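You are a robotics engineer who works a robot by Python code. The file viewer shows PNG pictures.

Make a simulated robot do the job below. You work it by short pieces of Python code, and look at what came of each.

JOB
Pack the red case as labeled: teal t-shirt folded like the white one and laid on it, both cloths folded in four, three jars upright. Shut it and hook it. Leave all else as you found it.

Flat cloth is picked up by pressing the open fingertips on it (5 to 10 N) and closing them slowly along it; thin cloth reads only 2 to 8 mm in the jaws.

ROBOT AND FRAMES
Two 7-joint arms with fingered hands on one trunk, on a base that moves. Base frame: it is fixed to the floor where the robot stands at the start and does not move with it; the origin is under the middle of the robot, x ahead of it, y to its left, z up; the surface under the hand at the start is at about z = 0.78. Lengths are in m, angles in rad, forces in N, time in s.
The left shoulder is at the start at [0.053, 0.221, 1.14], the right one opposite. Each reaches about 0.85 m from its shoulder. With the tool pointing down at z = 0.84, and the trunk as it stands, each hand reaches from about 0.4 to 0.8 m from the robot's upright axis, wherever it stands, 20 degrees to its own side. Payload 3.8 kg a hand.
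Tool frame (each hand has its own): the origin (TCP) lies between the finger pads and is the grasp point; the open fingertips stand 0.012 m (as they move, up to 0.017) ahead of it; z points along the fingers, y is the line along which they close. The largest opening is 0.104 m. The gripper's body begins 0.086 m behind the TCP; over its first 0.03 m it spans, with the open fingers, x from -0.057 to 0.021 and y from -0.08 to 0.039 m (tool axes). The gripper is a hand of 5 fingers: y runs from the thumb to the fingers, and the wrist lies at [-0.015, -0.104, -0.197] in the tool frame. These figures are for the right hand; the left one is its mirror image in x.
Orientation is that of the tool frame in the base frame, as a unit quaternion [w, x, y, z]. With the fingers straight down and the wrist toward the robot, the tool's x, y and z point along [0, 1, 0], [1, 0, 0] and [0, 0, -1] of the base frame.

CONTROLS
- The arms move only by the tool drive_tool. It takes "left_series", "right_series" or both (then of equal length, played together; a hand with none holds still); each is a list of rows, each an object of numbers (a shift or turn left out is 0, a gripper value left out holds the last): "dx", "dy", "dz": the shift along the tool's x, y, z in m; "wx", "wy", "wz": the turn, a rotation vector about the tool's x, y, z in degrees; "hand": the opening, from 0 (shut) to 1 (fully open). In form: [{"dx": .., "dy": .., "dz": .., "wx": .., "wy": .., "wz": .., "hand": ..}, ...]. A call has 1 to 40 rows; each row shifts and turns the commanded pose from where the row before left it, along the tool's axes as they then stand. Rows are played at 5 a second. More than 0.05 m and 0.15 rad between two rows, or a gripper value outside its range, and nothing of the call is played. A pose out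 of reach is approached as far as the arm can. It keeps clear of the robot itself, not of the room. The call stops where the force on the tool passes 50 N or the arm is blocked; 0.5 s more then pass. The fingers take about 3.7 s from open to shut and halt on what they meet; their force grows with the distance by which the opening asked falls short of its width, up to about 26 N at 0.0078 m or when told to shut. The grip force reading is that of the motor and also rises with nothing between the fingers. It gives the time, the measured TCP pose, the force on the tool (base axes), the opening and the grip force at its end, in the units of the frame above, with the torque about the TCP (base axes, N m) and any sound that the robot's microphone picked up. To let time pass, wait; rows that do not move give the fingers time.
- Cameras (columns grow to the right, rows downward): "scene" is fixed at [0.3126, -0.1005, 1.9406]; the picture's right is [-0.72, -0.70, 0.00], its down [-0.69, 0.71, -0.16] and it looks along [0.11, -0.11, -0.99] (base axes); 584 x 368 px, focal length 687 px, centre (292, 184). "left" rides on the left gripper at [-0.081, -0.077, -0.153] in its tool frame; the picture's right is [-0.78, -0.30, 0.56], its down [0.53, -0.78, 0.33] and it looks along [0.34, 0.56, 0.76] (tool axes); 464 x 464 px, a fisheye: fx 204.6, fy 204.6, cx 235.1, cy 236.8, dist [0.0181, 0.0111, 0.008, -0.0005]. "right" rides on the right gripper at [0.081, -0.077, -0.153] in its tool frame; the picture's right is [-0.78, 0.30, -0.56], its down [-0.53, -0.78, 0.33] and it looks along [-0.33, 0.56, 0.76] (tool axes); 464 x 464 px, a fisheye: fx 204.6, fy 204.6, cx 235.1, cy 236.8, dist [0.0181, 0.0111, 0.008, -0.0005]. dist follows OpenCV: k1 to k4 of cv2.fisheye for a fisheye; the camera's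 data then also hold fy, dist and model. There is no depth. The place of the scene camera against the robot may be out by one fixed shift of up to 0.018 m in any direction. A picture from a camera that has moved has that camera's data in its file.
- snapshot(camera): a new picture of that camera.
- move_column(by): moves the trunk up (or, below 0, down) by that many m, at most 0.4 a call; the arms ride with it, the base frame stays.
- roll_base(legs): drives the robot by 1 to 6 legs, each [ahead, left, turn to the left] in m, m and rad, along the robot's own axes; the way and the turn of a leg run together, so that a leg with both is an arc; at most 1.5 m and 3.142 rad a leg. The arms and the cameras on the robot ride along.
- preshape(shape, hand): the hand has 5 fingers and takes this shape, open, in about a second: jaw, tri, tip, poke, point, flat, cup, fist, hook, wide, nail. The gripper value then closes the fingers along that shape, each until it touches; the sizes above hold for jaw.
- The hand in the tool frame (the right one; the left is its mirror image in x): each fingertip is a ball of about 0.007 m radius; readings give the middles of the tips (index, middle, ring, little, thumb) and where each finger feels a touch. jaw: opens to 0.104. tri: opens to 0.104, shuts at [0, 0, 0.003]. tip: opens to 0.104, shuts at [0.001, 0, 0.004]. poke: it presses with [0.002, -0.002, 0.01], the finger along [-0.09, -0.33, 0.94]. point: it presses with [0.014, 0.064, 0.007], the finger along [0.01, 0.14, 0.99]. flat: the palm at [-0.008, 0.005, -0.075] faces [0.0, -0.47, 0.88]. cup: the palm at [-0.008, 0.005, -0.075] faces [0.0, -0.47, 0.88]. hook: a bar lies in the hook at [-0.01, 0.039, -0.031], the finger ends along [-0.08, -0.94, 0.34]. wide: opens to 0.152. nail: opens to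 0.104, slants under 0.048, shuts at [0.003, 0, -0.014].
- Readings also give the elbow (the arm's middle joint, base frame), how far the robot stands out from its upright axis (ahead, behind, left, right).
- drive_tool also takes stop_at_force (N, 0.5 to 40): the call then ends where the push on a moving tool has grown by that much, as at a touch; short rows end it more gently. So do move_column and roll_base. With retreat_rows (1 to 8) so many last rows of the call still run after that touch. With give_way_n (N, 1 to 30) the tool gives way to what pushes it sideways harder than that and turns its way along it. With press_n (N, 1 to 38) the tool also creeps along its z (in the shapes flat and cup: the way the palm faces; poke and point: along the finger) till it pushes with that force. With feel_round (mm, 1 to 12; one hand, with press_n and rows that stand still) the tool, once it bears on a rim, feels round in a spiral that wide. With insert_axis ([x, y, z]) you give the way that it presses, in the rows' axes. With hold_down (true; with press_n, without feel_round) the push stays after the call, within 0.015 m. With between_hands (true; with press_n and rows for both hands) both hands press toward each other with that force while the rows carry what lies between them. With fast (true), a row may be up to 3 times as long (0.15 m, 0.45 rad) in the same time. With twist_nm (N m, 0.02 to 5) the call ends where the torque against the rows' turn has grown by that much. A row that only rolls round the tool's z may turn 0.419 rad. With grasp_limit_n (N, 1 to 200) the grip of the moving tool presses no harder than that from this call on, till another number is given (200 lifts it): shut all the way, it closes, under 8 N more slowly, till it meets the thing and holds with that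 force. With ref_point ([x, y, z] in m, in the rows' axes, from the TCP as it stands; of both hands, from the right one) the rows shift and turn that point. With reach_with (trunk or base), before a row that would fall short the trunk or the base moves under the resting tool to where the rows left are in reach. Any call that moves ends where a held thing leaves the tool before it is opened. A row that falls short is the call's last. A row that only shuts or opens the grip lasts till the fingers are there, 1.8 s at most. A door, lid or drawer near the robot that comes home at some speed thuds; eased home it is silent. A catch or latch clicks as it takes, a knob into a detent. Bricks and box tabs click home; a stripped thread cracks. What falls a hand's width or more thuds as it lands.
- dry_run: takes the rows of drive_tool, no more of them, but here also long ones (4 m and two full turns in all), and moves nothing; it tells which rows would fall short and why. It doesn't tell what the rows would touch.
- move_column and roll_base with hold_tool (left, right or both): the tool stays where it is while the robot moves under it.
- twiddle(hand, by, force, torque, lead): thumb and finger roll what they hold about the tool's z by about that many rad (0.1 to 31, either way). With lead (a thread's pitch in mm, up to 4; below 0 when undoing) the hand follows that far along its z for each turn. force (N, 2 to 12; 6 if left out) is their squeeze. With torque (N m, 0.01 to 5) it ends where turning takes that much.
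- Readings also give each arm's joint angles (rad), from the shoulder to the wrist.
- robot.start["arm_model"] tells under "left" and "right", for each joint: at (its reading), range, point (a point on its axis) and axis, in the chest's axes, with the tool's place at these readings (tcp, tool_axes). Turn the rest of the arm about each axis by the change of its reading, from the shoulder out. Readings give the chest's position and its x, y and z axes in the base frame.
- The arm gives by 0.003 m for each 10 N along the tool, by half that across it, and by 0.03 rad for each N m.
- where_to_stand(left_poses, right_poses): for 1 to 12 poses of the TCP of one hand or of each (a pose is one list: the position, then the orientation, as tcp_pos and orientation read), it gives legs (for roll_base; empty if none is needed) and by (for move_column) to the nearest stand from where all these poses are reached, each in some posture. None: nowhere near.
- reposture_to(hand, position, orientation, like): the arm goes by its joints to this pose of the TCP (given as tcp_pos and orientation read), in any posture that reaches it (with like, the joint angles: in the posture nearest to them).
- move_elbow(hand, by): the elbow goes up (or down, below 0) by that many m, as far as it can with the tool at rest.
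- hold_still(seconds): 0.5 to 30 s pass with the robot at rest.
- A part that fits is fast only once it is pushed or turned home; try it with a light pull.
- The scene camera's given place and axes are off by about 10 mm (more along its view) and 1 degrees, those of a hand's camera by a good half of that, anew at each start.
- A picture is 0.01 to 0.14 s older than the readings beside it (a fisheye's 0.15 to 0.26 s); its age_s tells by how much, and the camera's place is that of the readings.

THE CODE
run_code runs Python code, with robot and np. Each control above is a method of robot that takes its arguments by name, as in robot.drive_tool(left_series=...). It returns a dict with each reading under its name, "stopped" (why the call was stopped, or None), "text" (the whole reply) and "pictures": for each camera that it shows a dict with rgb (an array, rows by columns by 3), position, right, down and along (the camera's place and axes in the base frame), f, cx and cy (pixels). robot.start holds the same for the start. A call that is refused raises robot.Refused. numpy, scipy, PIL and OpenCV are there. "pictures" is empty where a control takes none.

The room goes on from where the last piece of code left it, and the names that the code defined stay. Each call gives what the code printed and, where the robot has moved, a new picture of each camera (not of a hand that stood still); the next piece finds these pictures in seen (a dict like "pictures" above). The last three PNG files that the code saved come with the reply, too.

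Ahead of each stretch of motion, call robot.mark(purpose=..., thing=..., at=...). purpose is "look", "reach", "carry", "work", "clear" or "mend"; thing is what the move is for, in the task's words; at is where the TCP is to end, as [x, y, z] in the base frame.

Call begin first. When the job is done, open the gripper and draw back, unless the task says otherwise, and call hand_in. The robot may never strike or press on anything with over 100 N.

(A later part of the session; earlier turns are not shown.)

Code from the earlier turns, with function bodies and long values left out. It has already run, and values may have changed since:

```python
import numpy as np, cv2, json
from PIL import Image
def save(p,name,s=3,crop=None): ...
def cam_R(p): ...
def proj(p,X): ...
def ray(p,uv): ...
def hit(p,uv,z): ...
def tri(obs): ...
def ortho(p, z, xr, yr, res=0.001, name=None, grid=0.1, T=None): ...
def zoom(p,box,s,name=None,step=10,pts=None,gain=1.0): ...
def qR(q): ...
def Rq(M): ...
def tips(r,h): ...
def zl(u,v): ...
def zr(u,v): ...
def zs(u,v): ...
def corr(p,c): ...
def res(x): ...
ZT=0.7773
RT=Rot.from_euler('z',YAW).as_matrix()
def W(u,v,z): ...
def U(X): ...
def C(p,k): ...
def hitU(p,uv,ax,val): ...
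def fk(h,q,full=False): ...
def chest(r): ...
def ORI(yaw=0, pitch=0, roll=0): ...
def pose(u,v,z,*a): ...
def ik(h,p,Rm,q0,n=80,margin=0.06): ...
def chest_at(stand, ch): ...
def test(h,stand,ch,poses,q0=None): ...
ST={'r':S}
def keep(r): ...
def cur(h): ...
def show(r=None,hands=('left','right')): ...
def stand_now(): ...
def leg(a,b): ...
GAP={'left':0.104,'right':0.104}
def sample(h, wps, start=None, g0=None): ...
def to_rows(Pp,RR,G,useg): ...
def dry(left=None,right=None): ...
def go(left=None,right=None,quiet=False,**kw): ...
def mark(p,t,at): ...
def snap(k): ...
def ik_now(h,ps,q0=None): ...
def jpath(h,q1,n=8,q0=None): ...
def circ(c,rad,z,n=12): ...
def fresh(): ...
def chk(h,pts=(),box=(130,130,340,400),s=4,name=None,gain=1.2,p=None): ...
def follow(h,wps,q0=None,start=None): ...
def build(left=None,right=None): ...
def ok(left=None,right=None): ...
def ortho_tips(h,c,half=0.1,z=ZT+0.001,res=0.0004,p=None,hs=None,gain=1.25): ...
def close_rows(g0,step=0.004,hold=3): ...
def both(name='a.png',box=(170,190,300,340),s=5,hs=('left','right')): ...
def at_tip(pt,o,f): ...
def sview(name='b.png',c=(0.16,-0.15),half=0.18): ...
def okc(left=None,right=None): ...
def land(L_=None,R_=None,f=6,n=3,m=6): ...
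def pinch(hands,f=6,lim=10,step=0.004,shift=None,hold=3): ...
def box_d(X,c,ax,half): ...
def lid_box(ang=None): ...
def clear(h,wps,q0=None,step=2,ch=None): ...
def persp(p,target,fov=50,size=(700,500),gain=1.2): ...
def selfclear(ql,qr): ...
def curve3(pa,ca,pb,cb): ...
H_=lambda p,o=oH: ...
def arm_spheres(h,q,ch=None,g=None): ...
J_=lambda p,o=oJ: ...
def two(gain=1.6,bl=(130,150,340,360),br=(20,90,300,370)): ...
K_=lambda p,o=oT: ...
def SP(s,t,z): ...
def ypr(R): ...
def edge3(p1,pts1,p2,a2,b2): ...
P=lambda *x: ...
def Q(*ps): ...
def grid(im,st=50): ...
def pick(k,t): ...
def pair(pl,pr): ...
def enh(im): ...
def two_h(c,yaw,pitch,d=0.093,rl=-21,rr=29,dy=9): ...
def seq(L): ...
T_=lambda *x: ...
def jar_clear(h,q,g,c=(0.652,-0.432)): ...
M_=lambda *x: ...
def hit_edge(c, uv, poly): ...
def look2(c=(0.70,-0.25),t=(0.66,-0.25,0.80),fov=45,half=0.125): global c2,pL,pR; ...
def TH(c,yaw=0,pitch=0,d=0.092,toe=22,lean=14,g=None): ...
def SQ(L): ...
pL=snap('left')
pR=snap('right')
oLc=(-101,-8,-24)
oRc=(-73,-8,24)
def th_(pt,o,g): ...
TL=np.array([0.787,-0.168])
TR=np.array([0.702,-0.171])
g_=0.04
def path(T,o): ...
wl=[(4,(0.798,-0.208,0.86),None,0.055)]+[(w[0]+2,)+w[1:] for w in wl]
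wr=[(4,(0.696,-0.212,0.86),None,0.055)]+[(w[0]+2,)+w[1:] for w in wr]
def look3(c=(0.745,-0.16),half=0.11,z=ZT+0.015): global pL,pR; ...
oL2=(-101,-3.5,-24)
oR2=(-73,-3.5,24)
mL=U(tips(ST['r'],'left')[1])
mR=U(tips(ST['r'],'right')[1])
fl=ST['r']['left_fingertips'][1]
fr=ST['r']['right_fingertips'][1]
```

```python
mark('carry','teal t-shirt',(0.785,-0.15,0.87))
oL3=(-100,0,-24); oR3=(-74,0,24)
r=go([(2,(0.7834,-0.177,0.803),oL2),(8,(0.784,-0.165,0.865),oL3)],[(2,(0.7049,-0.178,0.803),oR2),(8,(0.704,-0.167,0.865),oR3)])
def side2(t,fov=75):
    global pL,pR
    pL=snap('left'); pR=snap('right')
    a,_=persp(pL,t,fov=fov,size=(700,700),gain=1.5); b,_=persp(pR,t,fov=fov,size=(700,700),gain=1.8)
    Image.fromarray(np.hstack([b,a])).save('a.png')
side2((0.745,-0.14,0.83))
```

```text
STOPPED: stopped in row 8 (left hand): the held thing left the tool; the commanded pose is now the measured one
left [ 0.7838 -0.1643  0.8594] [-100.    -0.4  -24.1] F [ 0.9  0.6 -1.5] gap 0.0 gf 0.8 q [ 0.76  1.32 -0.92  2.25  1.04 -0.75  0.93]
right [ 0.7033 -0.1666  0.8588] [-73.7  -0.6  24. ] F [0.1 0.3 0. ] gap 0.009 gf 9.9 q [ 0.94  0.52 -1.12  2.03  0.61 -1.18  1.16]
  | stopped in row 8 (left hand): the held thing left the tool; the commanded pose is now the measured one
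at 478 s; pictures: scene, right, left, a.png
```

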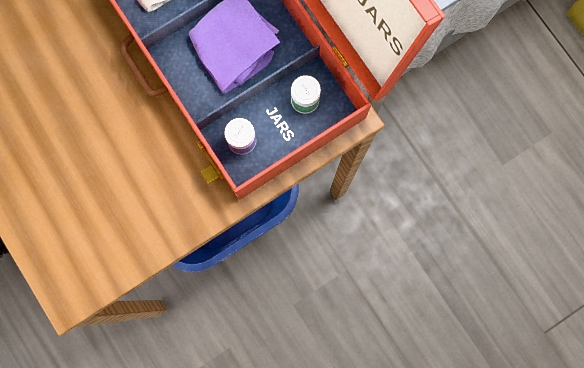

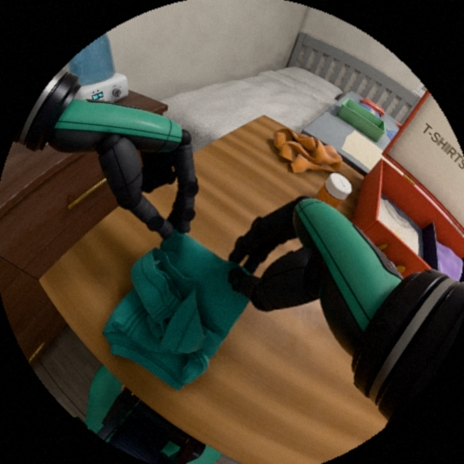

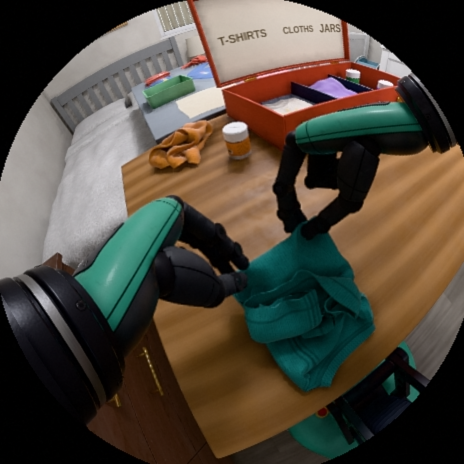

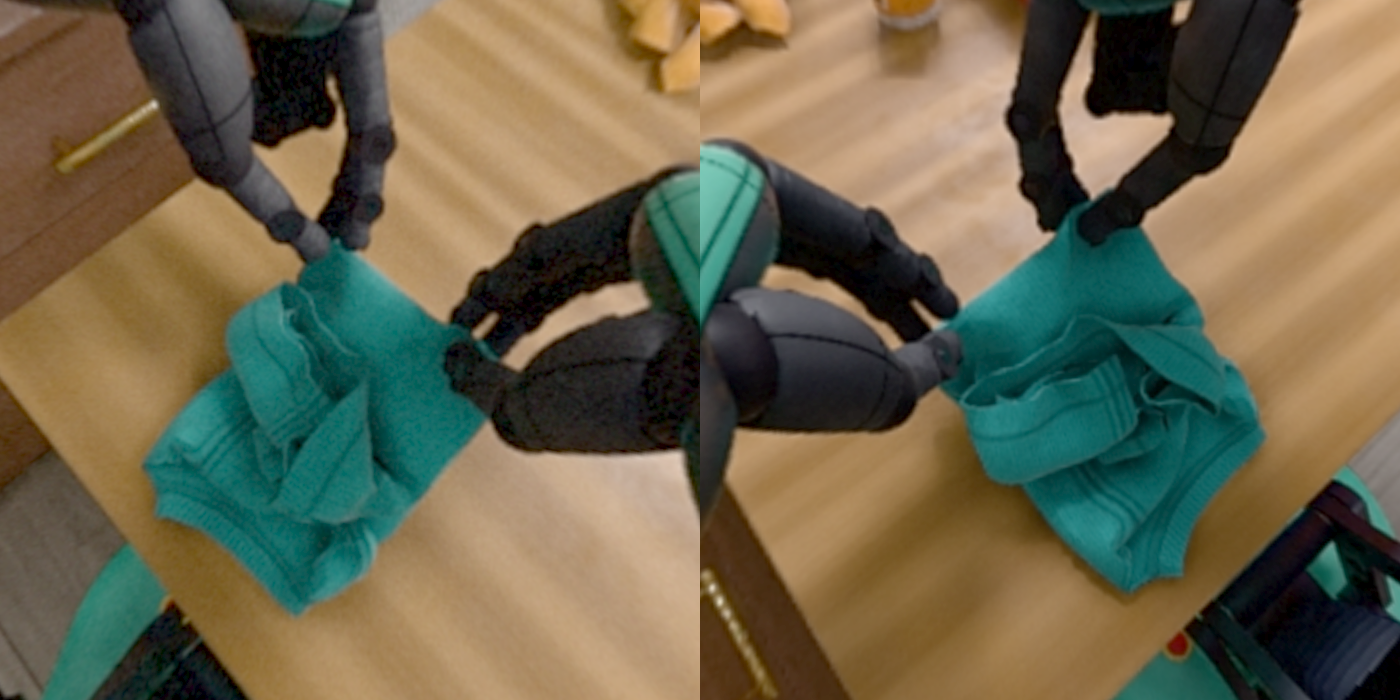

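```python
Image.fromarray(np.hstack([ortho_tips('right',(0.745,-0.14),half=0.11,p=pR,res=0.0003,gain=1.8,z=0.82,hs=['right','left']),ortho_tips('left',(0.745,-0.14),half=0.11,p=pL,res=0.0003,gain=1.5,z=0.82,hs=['right','left'])])).save('a.png')
print(U(pL['position']),U(pR['position']))
```

```text
[ 0.7865 -0.0879  1.0294] [ 0.6963 -0.0918  1.0307]
at 478 s; pictures: a.png
```

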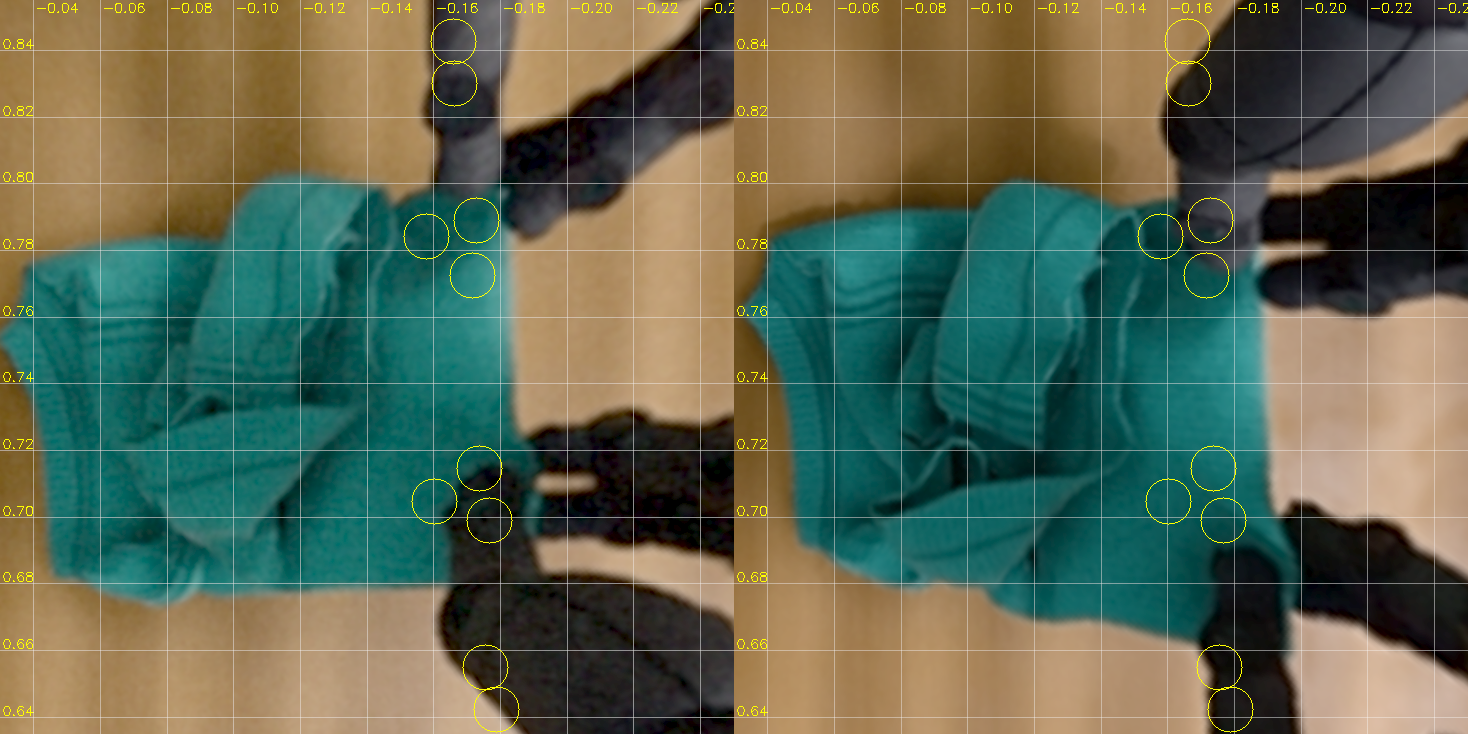

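```python
GAP['left']=0.0
oM=(-97,-40,-14)
wl=[(3,(0.783,-0.176,0.862),(-99,-15,-21),0.025),(7,th_((0.775,-0.162,0.846),oM,0.05),oM,0.05),(10,th_((0.774,-0.158,0.830),oM,0.046),oM,0.046),(13,th_((0.774,-0.151,0.820),oM,0.028),oM,0.028)]
a=follow('left',wl); qr=np.array(ST['r']['right_joint angles']); GAP['left']=0.04
for i in range(0,14,2): print(i,a[i][0].round(2),round(a[i][1],3),selfclear(a[i][0],qr))
GAP['left']=0.0
for w in wl[1:]: print([(np.array(w[1])+RT.T@ORI(*oM)@np.array(f)).round(4) for f in [(-0.008,0.007+w[3]/2,0.003),(0.009,0.007+w[3]/2,0.004)]])
if ok(wl,None):
    mark('mend','teal t-shirt',wl[-1][1])
    r=go(wl,None)
    side2((0.76,-0.16,0.82),60)
```

```text
0 [ 0.76  1.32 -0.92  2.25  1.03 -0.75  0.93] 0.0 (np.float64(0.039), 'cam', 'cam')
2 [ 0.85  1.21 -0.91  2.16  1.16 -0.98  0.87] 0.0 (np.float64(0.034), 'cam', 'cam')
4 [ 0.99  1.02 -0.95  1.98  1.27 -1.29  0.83] 0.0 (np.float64(0.044), 'finger', 'finger')
6 [ 1.1   0.8  -1.03  1.7   1.32 -1.54  0.79] 0.0 (np.float64(0.043), 'finger', 'finger')
8 [ 1.1   0.76 -1.06  1.63  1.32 -1.56  0.78] 0.0 (np.float64(0.044), 'finger', 'finger')
10 [ 1.08  0.77 -1.07  1.64  1.31 -1.54  0.78] 0.0 (np.float64(0.045), 'cam', 'finger')
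12 [ 1.06  0.79 -1.07  1.69  1.31 -1.53  0.8 ] 0.0 (np.float64(0.039), 'cam', 'finger')
[array([ 0.761 , -0.2103,  0.8056]), array([ 0.7775, -0.209 ,  0.8017])]
[array([ 0.7604, -0.2033,  0.7922]), array([ 0.7769, -0.202 ,  0.7883])]
[array([ 0.7621, -0.1826,  0.7937]), array([ 0.7786, -0.1813,  0.7898])]
stretched 1.08 rows 14
stretched 1.08 rows 14
left [ 0.7724 -0.1682  0.8081] [-97.  -39.9 -14.2] F [ 0.7  0.9 -0.8] gap 0.0311 gf 4.0 q [ 1.04  0.8  -1.05  1.7   1.3  -1.53  0.81]
at 482 s; pictures: scene, left, a.png
```

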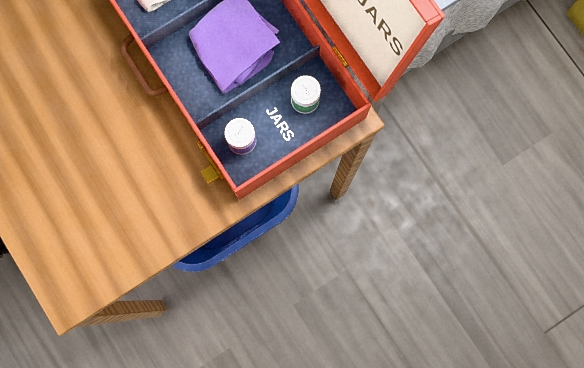

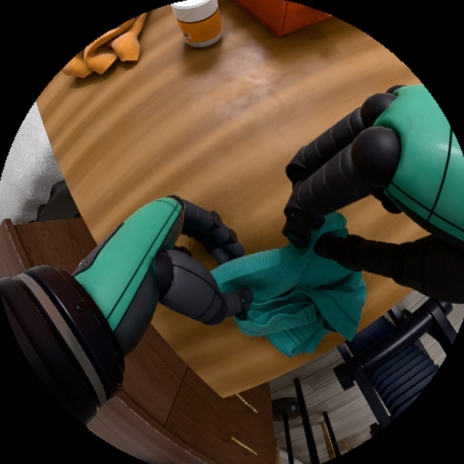

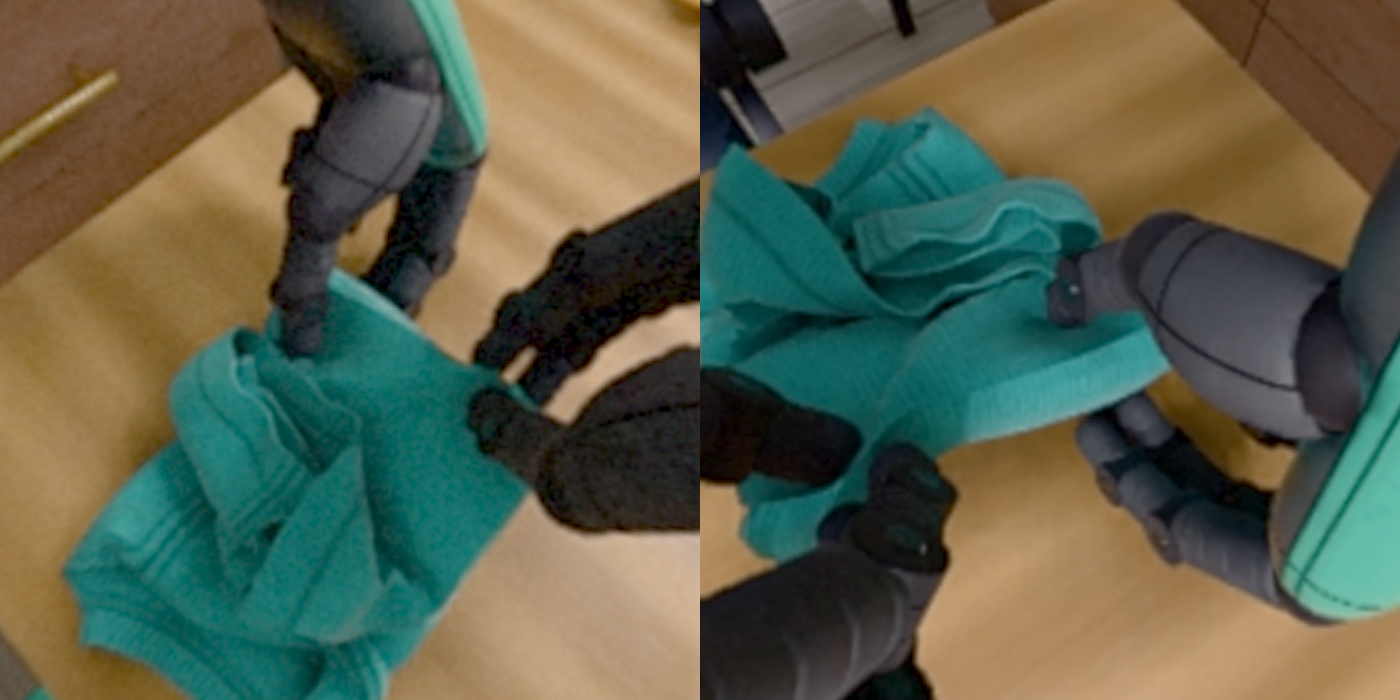

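```python
a,cl=persp(pL,(0.76,-0.16,0.82),fov=60,size=(700,700),gain=1.5); b,cr=persp(pR,(0.76,-0.16,0.82),fov=60,size=(700,700),gain=1.8)
TLt=tips(ST['r'],'left'); print(proj(cr,TLt[[0,1,4]]).round(0),proj(cl,TLt[[0,1,4]]).round(0))
X=TLt[4]; d=ray(cr,(302,338)); o=cr['position']; off=X-(o+d*((X-o)@d)); print('off',off@RT)
cr2=dict(cr); cr2['position']=o+off
print(edge3(cl,[(270,440),(330,424),(400,402),(465,372)],cr2,(335,268),(425,338)).round(4))
print(edge3(cl,[(268,385),(330,365),(400,345)],cr2,(335,275),(420,338)).round(4))
print(U(cl['position']),ST['r']['left_fingertips'],[l for l in ST['r']['text'].split('\n') if 'touch' in l])
```

```text
[[383. 341.]
 [354. 317.]
 [307. 344.]] [[389. 430.]
 [434. 405.]
 [370. 300.]]
off [-0.0027  0.0003 -0.0011]
[[ 0.7273 -0.1745  0.8389]
 [ 0.7424 -0.1775  0.8313]
 [ 0.7627 -0.181   0.8224]
 [ 0.7848 -0.183   0.8168]]
[[ 0.7333 -0.167   0.8533]
 [ 0.7485 -0.1688  0.8474]
 [ 0.7677 -0.1716  0.839 ]]
[ 0.7274 -0.2097  0.9845] [[-0.0092, 0.0204, 0.0042], [0.0085, 0.0211, 0.0025], [0.0248, -0.0064, -0.0567], [0.0372, -0.0074, -0.0616], [-0.0006, -0.0218, 0.002]] []
at 482 s; pictures: none, as the robot has not moved
```

```python
mark('mend','teal t-shirt',(0.773,-0.163,0.804))
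r=go([(3,(0.773,-0.1635,0.8035),None,0.018),(7,(0.773,-0.163,0.804),None,0.003),(8,None,None,0.0),(10,None,None,0.0)],None,grasp_limit_n=10)
side2((0.76,-0.16,0.82),60)
print(r['left_fingertips'])
```

```text
left [ 0.7726 -0.1634  0.8035] [-97.1 -40.  -14.3] F [ 0.7  0.8 -0.6] gap 0.0081 gf 10.0 q [ 1.03  0.81 -1.05  1.72  1.3  -1.52  0.81]
[[-0.0081, 0.0101, 0.0033], [0.0089, 0.0109, 0.003], [0.0255, -0.0053, -0.0663], [0.0363, -0.0048, -0.0704], [-0.0012, -0.0088, 0.0015]]
at 485 s; pictures: scene, left, a.png
```

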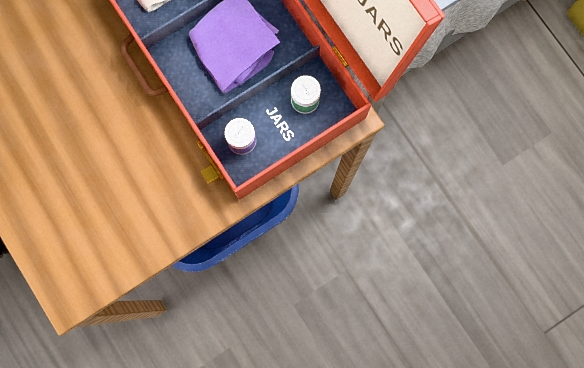

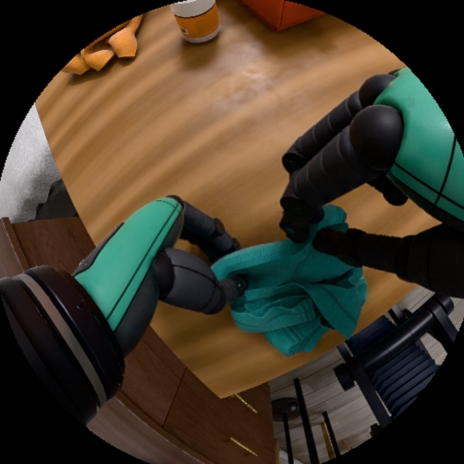

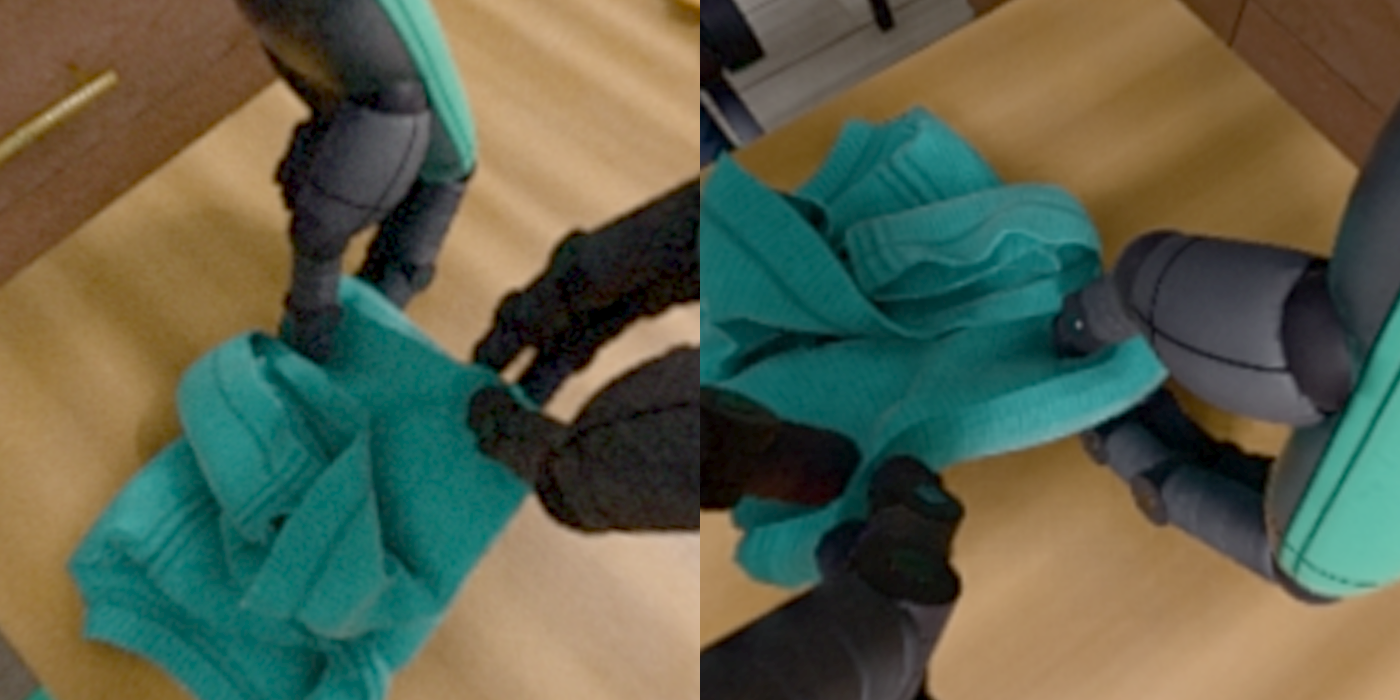

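```python
wl=[(7,(0.773,-0.160,0.842),(-97,-36,-14),None),(12,None,None,None)]
wr=[(7,(0.702,-0.176,0.832),(-78,-16,18),None),(8,None,None,0.008),(12,(0.701,-0.176,0.830),(-78,-16,18),0.034)]
a=follow('left',wl); b=follow('right',wr+[(16,(0.695,-0.162,0.812),None,None)])
for i in range(0,17,2): print(i,a[min(i,12)][0].round(2),b[i][0].round(2),selfclear(a[min(i,12)][0],b[i][0]))
if ok(wl,wr):
    mark('mend','teal t-shirt',(0.701,-0.176,0.83))
    r=go(wl,wr)
    side2((0.725,-0.16,0.83),60)
```

```text
0 [ 1.03  0.81 -1.05  1.72  1.3  -1.52  0.81] [ 0.94  0.52 -1.12  2.03  0.61 -1.18  1.16] (np.float64(0.034), 'cam', 'finger')
2 [ 1.03  0.82 -1.05  1.74  1.3  -1.53  0.82] [ 0.96  0.49 -1.13  1.99  0.65 -1.23  1.15] (np.float64(0.039), 'cam', 'palm')
4 [ 1.04  0.85 -1.03  1.79  1.3  -1.54  0.84] [ 1.    0.43 -1.13  1.9   0.72 -1.32  1.14] (np.float64(0.031), 'cam', 'cam')
6 [ 1.05  0.86 -1.02  1.84  1.31 -1.54  0.86] [ 1.03  0.38 -1.14  1.81  0.78 -1.38  1.13] (np.float64(0.003), 'cam', 'cam')
8 [ 1.06  0.87 -1.01  1.84  1.31 -1.54  0.86] [ 1.03  0.37 -1.14  1.79  0.79 -1.39  1.13] (np.float64(-0.0), 'cam', 'cam')
10 [ 1.06  0.87 -1.01  1.84  1.31 -1.54  0.86] [ 1.03  0.37 -1.14  1.79  0.79 -1.39  1.13] (np.float64(-0.0), 'cam', 'cam')
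12 [ 1.06  0.87 -1.01  1.84  1.31 -1.54  0.86] [ 1.03  0.37 -1.14  1.79  0.79 -1.39  1.13] (np.float64(-0.0), 'cam', 'cam')
14 [ 1.06  0.87 -1.01  1.84  1.31 -1.54  0.86] [ 1.01  0.39 -1.15  1.82  0.77 -1.38  1.14] (np.float64(0.009), 'cam', 'cam')
16 [ 1.06  0.87 -1.01  1.84  1.31 -1.54  0.86] [ 0.99  0.41 -1.16  1.84  0.75 -1.36  1.15] (np.float64(0.018), 'cam', 'cam')
left [ 0.7729 -0.1592  0.8421] [-97.  -36.5 -13.9] F [ 0.9  0.7 -1.2] gap 0.0062 gf 10.0 q [ 1.07  0.87 -1.03  1.84  1.32 -1.54  0.86]
right [ 0.7011 -0.1763  0.8306] [-77.9 -16.   18.2] F [0.5 0.3 0.5] gap 0.0336 gf 0.1 q [ 1.02  0.37 -1.13  1.8   0.78 -1.4   1.13]
at 489 s; pictures: scene, right, left, a.png
```

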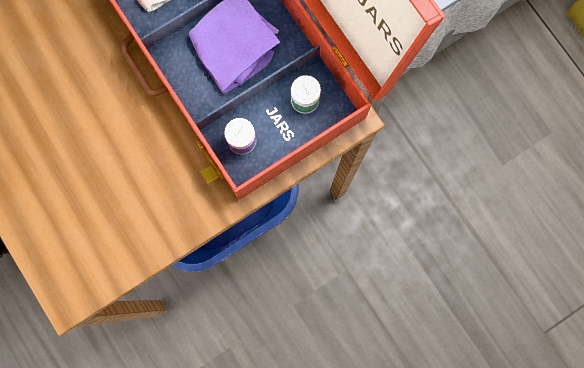

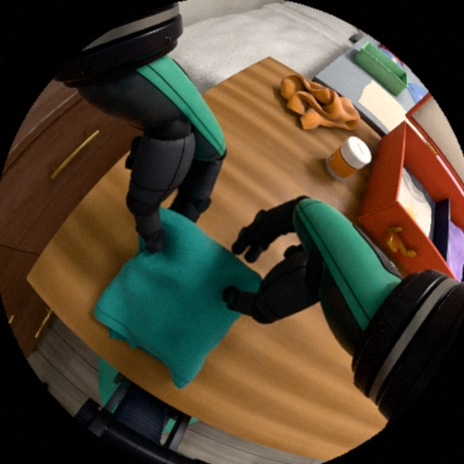

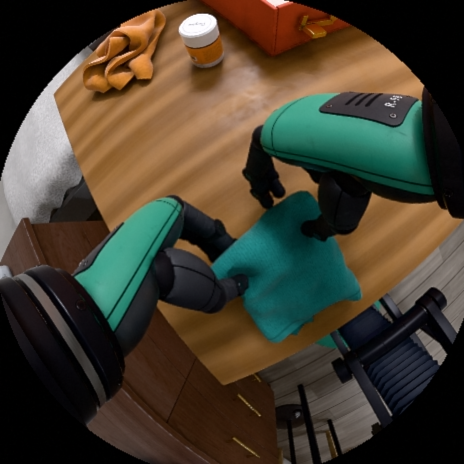

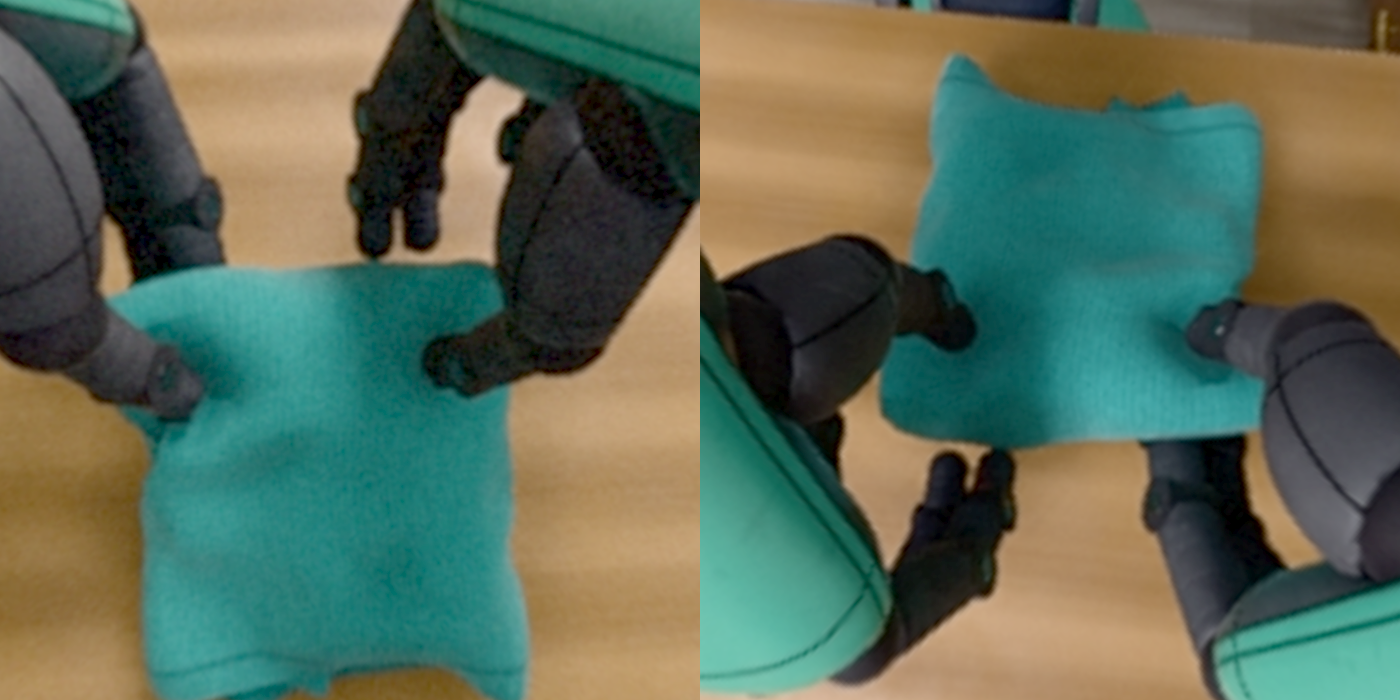

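```python
a,cl=persp(pL,(0.725,-0.16,0.83),fov=60,size=(700,700),gain=1.5); b,cr=persp(pR,(0.725,-0.16,0.83),fov=60,size=(700,700),gain=1.8)
TLt=tips(ST['r'],'left'); TRt=tips(ST['r'],'right')
print('cr',proj(cr,TRt[[0,1,4]]).round(0),proj(cr,TLt[[4]]).round(0)); print('cl',proj(cl,TRt[[0,1,4]]).round(0),proj(cl,TLt[[4]]).round(0))
print(U(cl['position']),U(cr['position']),[U(x).round(4) for x in TRt[[0,1,4]]])
for nm,ur,ul in [('index',(374,240),(296,466)),('mid',(421,234),(246,468)),('thumb',(445,362),(255,328)),('corner',(493,266),(185,420)),('edge',(374,262),(300,447))]:
    X,e=tri([(cr,ur),(cl,ul)]); print(nm,U(X).round(4),e)
print(edge3(cl,[(215,436),(250,440),(300,447),(350,442),(420,440)],cr,(250,267),(480,261)).round(4))
```

```text
cr [[371. 235.]
 [419. 233.]
 [445. 371.]] [[182. 388.]]
cl [[308. 465.]
 [260. 461.]
 [265. 312.]] [[514. 330.]]
[ 0.7283 -0.1898  1.0207] [ 0.7262 -0.1438  1.0144] [array([ 0.7157, -0.1973,  0.823 ]), array([ 0.6993, -0.1983,  0.8182]), array([ 0.6974, -0.1515,  0.8347])]
index [ 0.7125 -0.1985  0.8129] [[4.6, -0.9], [4.7, 0.0]]
mid [ 0.6952 -0.2012  0.8066] [[5.5, -1.2], [5.7, -0.0]]
thumb [ 0.6939 -0.1548  0.8224] [[4.0, -0.6], [3.8, 0.2]]
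corner [ 0.6723 -0.1873  0.8099] [[4.7, -0.9], [4.8, 0.2]]
edge [ 0.7127 -0.1921  0.8078] [[4.7, -0.9], [4.8, 0.0]]
[[ 0.6792 -0.1918  0.7986]
 [ 0.6924 -0.1918  0.8011]
 [ 0.7107 -0.1923  0.8025]
 [ 0.7282 -0.1887  0.8213]
 [ 0.7489 -0.186   0.8373]]
at 489 s; pictures: none, as the robot has not moved
```

```python
oN=(-87,-35,28)
def fg_(pt,o,g): return tuple(at_tip(pt,o,(0,0.007+g/2,0.0035)))
wl=[(4,(0.774,-0.160,0.843),(-93,-33,-27),None),(11,None,None,None)]
wr=[(3,(0.699,-0.179,0.830),(-83,-17,28),0.036),(8,fg_((0.698,-0.205,0.799),oN,0.042),oN,0.042),(11,fg_((0.698,-0.184,0.794),oN,0.034),oN,0.034)]
a=follow('left',wl); b=follow('right',wr)
for i in range(0,12,1): print(i,a[i][0].round(2),b[i][0].round(2),selfclear(a[i][0],b[i][0]))
print(ok(wl,wr))
```

```text
0 [ 1.07  0.87 -1.03  1.84  1.32 -1.54  0.86] [ 1.02  0.37 -1.13  1.79  0.78 -1.39  1.13] (np.float64(0.0), 'cam', 'cam')
1 [ 1.05  0.89 -1.02  1.85  1.33 -1.51  0.88] [ 1.    0.38 -1.12  1.8   0.78 -1.37  1.15] (np.float64(-0.001), 'cam', 'cam')
2 [ 1.01  0.94 -0.98  1.88  1.36 -1.43  0.92] [ 0.97  0.41 -1.09  1.82  0.78 -1.33  1.19] (np.float64(0.005), 'cam', 'cam')
3 [ 0.96  0.99 -0.95  1.91  1.38 -1.35  0.95] [ 0.92  0.43 -1.06  1.84  0.78 -1.29  1.24] (np.float64(0.023), 'cam', 'cam')
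4 [ 0.93  1.02 -0.94  1.92  1.4  -1.3   0.97] [ 0.94  0.41 -1.04  1.79  0.85 -1.33  1.23] (np.float64(0.022), 'cam', 'cam')
5 [ 0.93  1.02 -0.94  1.92  1.4  -1.3   0.97] [ 0.96  0.38 -1.03  1.73  0.91 -1.37  1.23] (np.float64(0.019), 'cam', 'cam')
6 [ 0.93  1.02 -0.94  1.92  1.4  -1.3   0.97] [ 0.97  0.36 -1.02  1.67  0.97 -1.4   1.23] (np.float64(0.021), 'cam', 'cam')
7 [ 0.93  1.02 -0.94  1.92  1.4  -1.3   0.97] [ 0.97  0.34 -1.01  1.61  1.01 -1.42  1.22] (np.float64(0.026), 'cam', 'cam')
8 [ 0.93  1.02 -0.94  1.92  1.4  -1.3   0.97] [ 0.98  0.33 -1.01  1.59  1.02 -1.43  1.22] (np.float64(0.028), 'cam', 'cam')
9 [ 0.93  1.02 -0.94  1.92  1.4  -1.3   0.97] [ 0.97  0.34 -1.01  1.61  1.01 -1.43  1.23] (np.float64(0.028), 'cam', 'cam')
10 [ 0.93  1.02 -0.94  1.92  1.4  -1.3   0.97] [ 0.95  0.35 -1.02  1.64  1.   -1.43  1.25] (np.float64(0.026), 'cam', 'cam')
11 [ 0.93  1.02 -0.94  1.92  1.4  -1.3   0.97] [ 0.94  0.36 -1.02  1.66  1.   -1.42  1.25] (np.float64(0.026), 'cam', 'cam')
True
at 489 s; pictures: scene
```

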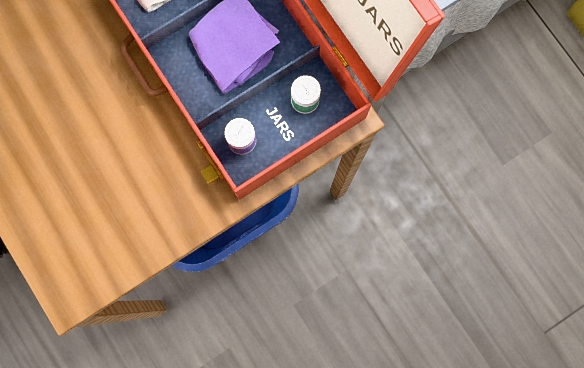

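```python
wl=[(4,(0.774,-0.160,0.843),(-94,-37,-28),None),(11,None,None,None)]
wr=[(3,(0.699,-0.179,0.830),(-83,-15,28),0.036),(8,fg_((0.698,-0.205,0.799),oN,0.042),oN,0.042),(11,fg_((0.698,-0.184,0.794),oN,0.034),oN,0.034)]
a=follow('left',wl); b=follow('right',wr); print([selfclear(a[i][0],b[i][0])[0] for i in range(12)])
mark('mend','teal t-shirt',wr[-1][1])
r=go(wl,wr)
side2((0.725,-0.16,0.82),60)
for h in('left','right'): print(h,[U(x).round(4) for x in tips(ST['r'],h)[[0,1,4]]])
```

```text
[np.float64(0.0), np.float64(0.002), np.float64(0.015), np.float64(0.036), np.float64(0.032), np.float64(0.024), np.float64(0.021), np.float64(0.023), np.float64(0.025), np.float64(0.025), np.float64(0.025), np.float64(0.025)]
left [ 0.7747 -0.1601  0.8435] [-94.  -36.7 -27.8] F [ 1.4  1.  -1.9] gap 0.0062 gf 10.0 q [ 0.95  0.98 -0.93  1.86  1.44 -1.36  0.94]
right [ 0.6948 -0.1658  0.8103] [-87.4 -35.   27.7] F [0.1 0.1 1. ] gap 0.0263 gf 3.0 q [ 0.94  0.36 -1.02  1.66  1.   -1.43  1.26]
left [array([ 0.7651, -0.1663,  0.8381]), array([ 0.7807, -0.1638,  0.8325]), array([ 0.7735, -0.1525,  0.8481])]
right [array([ 0.7039, -0.1803,  0.8011]), array([ 0.6879, -0.1777,  0.796 ]), array([ 0.6956, -0.1538,  0.8183])]
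at 492 s; pictures: scene, right, left, a.png
```

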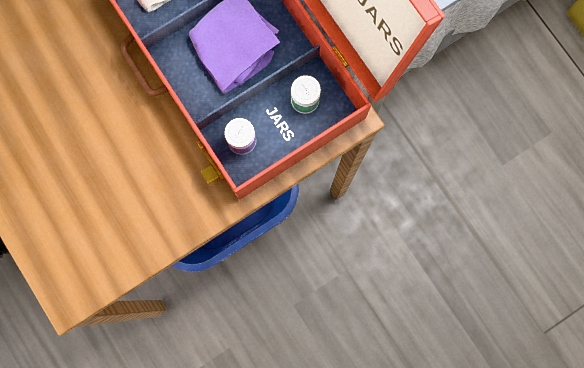

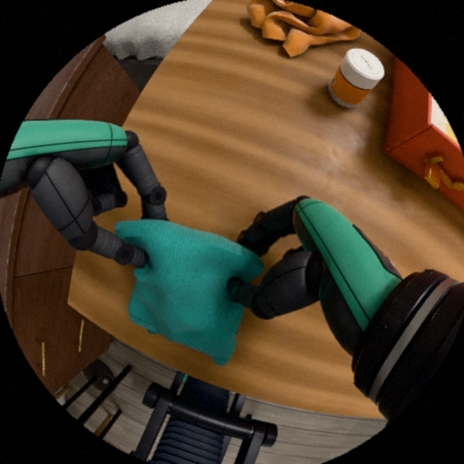

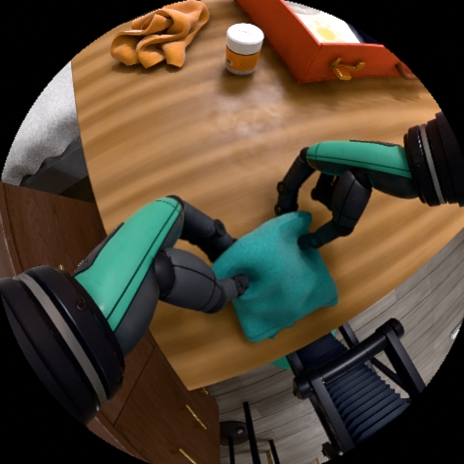

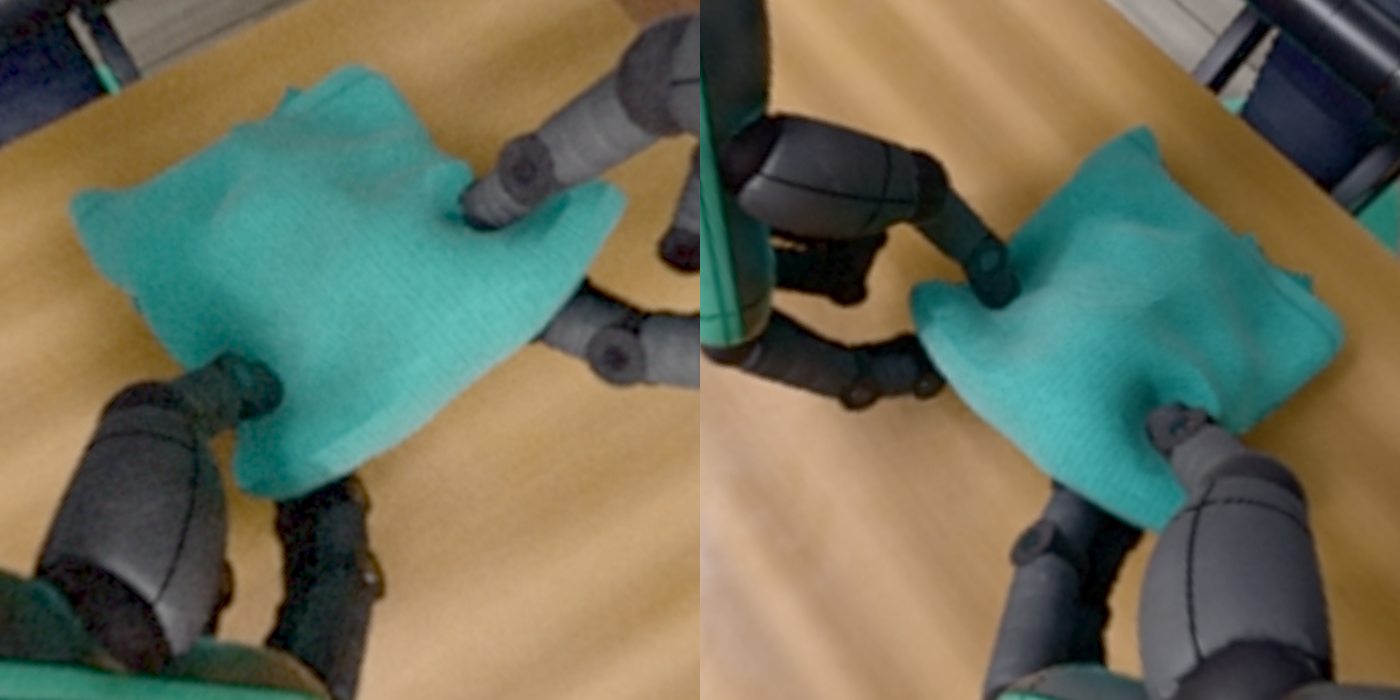

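```python
mark('mend','teal t-shirt',(0.697,-0.163,0.811))
r=go(None,[(2,(0.697,-0.163,0.8105),None,0.018),(6,(0.697,-0.162,0.811),None,0.003),(7,None,None,0.0),(9,None,None,0.0)],grasp_limit_n=10)
side2((0.725,-0.16,0.82),60)
print(r['right_fingertips'])
```

```text
right [ 0.6968 -0.1623  0.8112] [-87.4 -35.   27.7] F [-0.1  0.4  1. ] gap 0.0106 gf 10.1 q [ 0.94  0.36 -1.03  1.68  0.99 -1.43  1.27]
[[0.0079, 0.0114, 0.0039], [-0.0081, 0.0108, 0.0027], [-0.0247, -0.0049, -0.0657], [-0.0368, -0.007, -0.0696], [0.0016, -0.0077, 0.0015]]
at 494 s; pictures: scene, right, a.png
```

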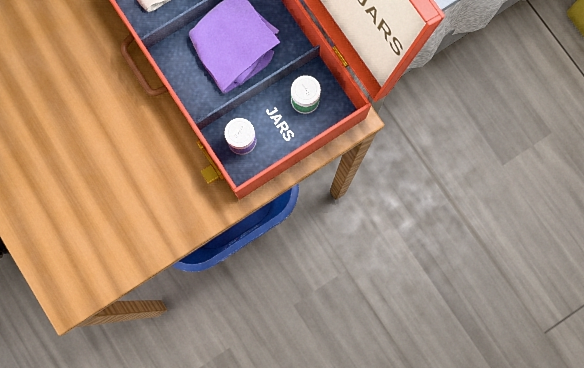

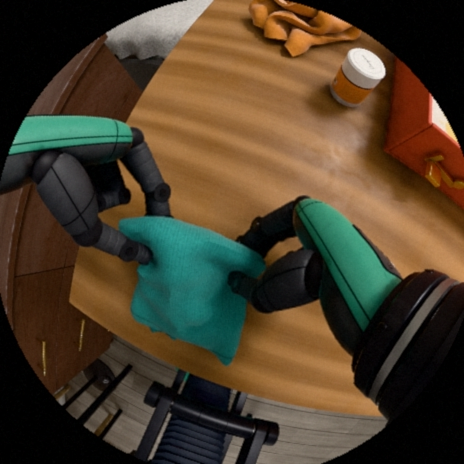

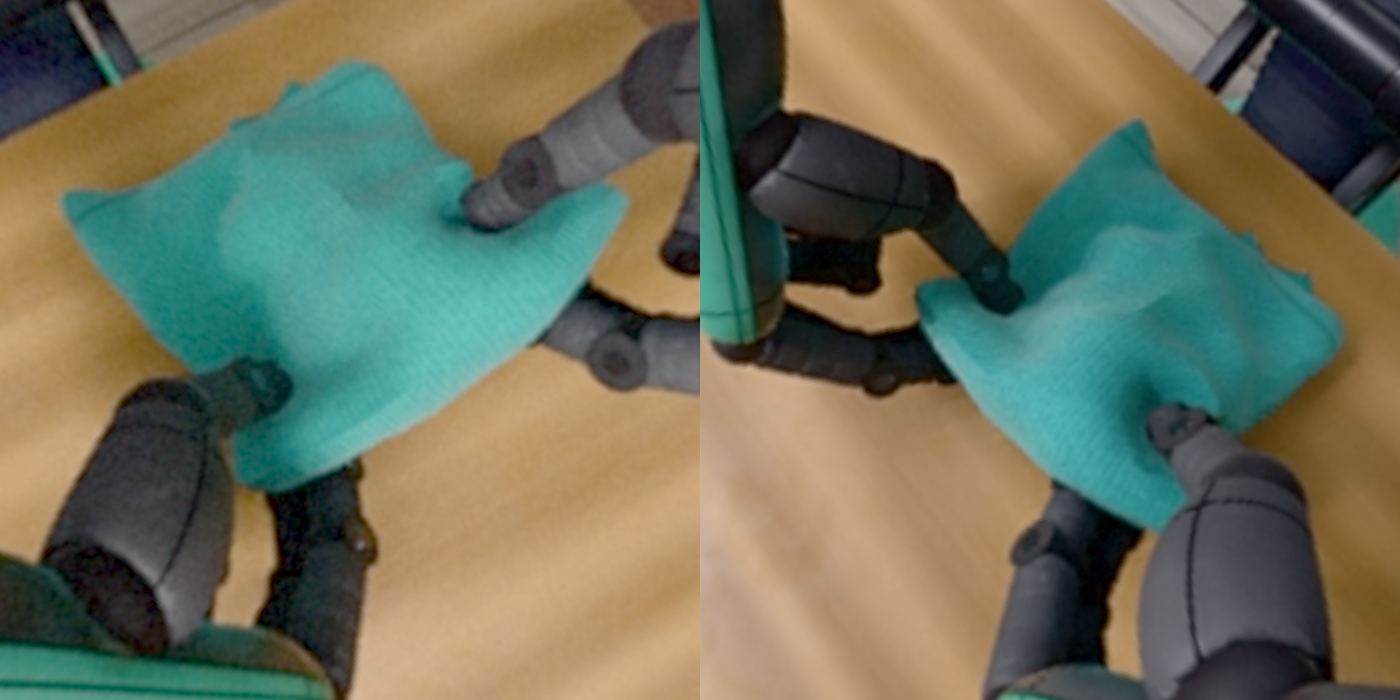

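```python
def T2(c,pitch,d=0.084,toe=8,roll=26,yaw=0,g=None):
    a=np.radians(yaw); e=np.array([np.cos(a),np.sin(a),0])*d/2; c=np.array(c,float)
    return (tuple(c+e),(-90+yaw-toe,pitch,-roll),g),(tuple(c-e),(-90+yaw+toe,pitch,roll),g)
def S2(L):
    wl=[];wr=[]
    for x in L:
        a,b=T2(x[1],x[2],**(x[3] if len(x)>3 else {})); wl.append((x[0],)+a); wr.append((x[0],)+b)
    return wl,wr
wl,wr=S2([(5,(0.735,-0.155,0.868),-25,dict(toe=5,roll=27)),(11,(0.725,-0.16,0.95),-8),(17,(0.70,-0.215,1.03),0)])
a=follow('left',wl); b=follow('right',wr)
for i in range(0,18,2): print(i,a[i][0].round(2),round(a[i][1],3),b[i][0].round(2),round(b[i][1],3),selfclear(a[i][0],b[i][0]))
print(ok(wl,wr))
ch=(0.0116,1.1458,0.149)
P=[T2((0.49,-0.45,1.03),10),T2((0.466,-0.54,0.97),28),T2((0.466,-0.49,0.90),32),T2((0.466,-0.43,0.845),30)]
test('left',(0.50,0.232,-90),ch,[p[0][0]+p[0][1] for p in P],a[-1][0]); test('right',(0.50,0.232,-90),ch,[p[1][0]+p[1][1] for p in P],b[-1][0])
```

```text
0 [ 0.95  0.98 -0.93  1.86  1.44 -1.36  0.94] 0.0 [ 0.94  0.36 -1.03  1.67  0.99 -1.43  1.27] 0.0 (np.float64(0.024), 'cam', 'cam')
2 [ 0.93  1.02 -0.92  1.92  1.42 -1.33  0.94] 0.0 [ 0.95  0.38 -1.03  1.73  0.98 -1.44  1.29] 0.0 (np.float64(0.022), 'cam', 'cam')
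4 [ 0.91  1.08 -0.9   2.02  1.38 -1.25  0.95] 0.0 [ 0.97  0.41 -1.02  1.84  0.94 -1.46  1.31] 0.0 (np.float64(0.021), 'cam', 'cam')
6 [ 0.9   1.14 -0.87  2.1   1.35 -1.19  0.96] 0.0 [ 1.    0.43 -1.01  1.93  0.91 -1.48  1.33] 0.0 (np.float64(0.025), 'cam', 'cam')
8 [ 0.91  1.19 -0.83  2.18  1.33 -1.14  0.97] 0.0 [ 1.02  0.46 -1.    2.02  0.86 -1.48  1.33] 0.0 (np.float64(0.028), 'cam', 'cam')
10 [ 0.93  1.23 -0.79  2.25  1.31 -1.12  0.98] 0.0 [ 1.05  0.48 -0.98  2.09  0.83 -1.48  1.33] 0.0 (np.float64(0.031), 'cam', 'cam')
12 [ 0.98  1.22 -0.76  2.27  1.31 -1.13  0.99] 0.0 [ 1.09  0.5  -0.95  2.12  0.83 -1.5   1.31] 0.0 (np.float64(0.035), 'cam', 'cam')
14 [ 1.06  1.13 -0.75  2.22  1.29 -1.19  0.99] 0.0 [ 1.15  0.51 -0.9   2.09  0.87 -1.5   1.26] 0.0 (np.float64(0.038), 'cam', 'cam')
16 [ 1.14  1.04 -0.75  2.15  1.27 -1.24  0.98] 0.0 [ 1.2   0.51 -0.86  2.04  0.9  -1.49  1.21] 0.0 (np.float64(0.04), 'cam', 'cam')
True
l (np.float64(0.532), np.float64(-0.45), np.float64(1.03), -98, 10, -26) err 0.000 [ 1.38  0.46 -0.91  1.36  1.03 -1.05  0.69] elb [ 0.83 -0.08  1.07]
l (np.float64(0.508), np.float64(-0.54), np.float64(0.97), -98, 28, -26) err 0.000 [ 1.31  0.27 -0.96  0.98  0.94 -0.51  0.45] elb [ 0.78 -0.09  1.04]
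l (np.float64(0.508), np.float64(-0.49), np.float64(0.9), -98, 32, -26) err 0.000 [ 1.04  0.38 -0.92  1.25  0.58 -0.4   0.7 ] elb [ 0.81 -0.05  0.98]
l (np.float64(0.508), np.float64(-0.43), np.float64(0.845), -98, 30, -26) err 0.000 [ 0.81  0.43 -0.84  1.46  0.37 -0.44  0.81] elb [ 0.82 -0.    0.94]
r (np.float64(0.448), np.float64(-0.45), np.float64(1.03), -82, 10, 26) err 0.000 [ 1.31  0.46 -0.8   1.37  1.   -1.1   0.63] elb [ 0.17 -0.08  1.05]
r (np.float64(0.42400000000000004), np.float64(-0.54), np.float64(0.97), -82, 28, 26) err 0.000 [ 1.23  0.37 -0.79  1.03  1.07 -0.57  0.21] elb [ 0.19 -0.08  1.03]
r (np.float64(0.42400000000000004), np.float64(-0.49), np.float64(0.9), -82, 32, 26) err 0.000 [ 0.96  0.48 -0.79  1.3   0.87 -0.41  0.37] elb [ 0.16 -0.03  0.97]
r (np.float64(0.42400000000000004), np.float64(-0.43), np.float64(0.845), -82, 30, 26) err 0.000 [ 0.73  0.55 -0.72  1.51  0.67 -0.41  0.51] elb [0.14 0.02 0.94]
at 494 s; pictures: scene
```

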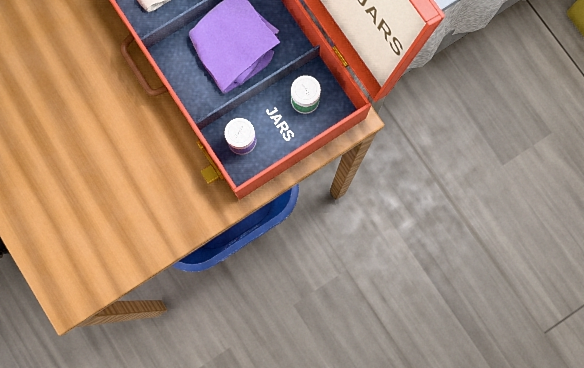

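```python
wl,wr=S2([(6,(0.735,-0.155,0.868),-25,dict(toe=5,roll=27)),(14,(0.728,-0.155,0.95),-8),(21,(0.70,-0.215,1.03),0)])
mark('carry','teal t-shirt',(0.742,-0.215,1.03))
r=go(wl,wr)
side2((0.70,-0.215,0.96),80)
```

```text
left [ 0.7419 -0.2152  1.0299] [-98.    0.2 -26. ] F [ 1.1  0.5 -2.1] gap 0.0062 gf 9.8 q [ 1.15  1.03 -0.75  2.14  1.27 -1.25  0.98]
right [ 0.6582 -0.2147  1.0299] [-82.   -0.1  26. ] F [0.3 0.8 0.2] gap 0.0098 gf 10.1 q [ 1.2   0.5  -0.85  2.03  0.9  -1.49  1.19]
at 499 s; pictures: scene, right, left, a.png
```

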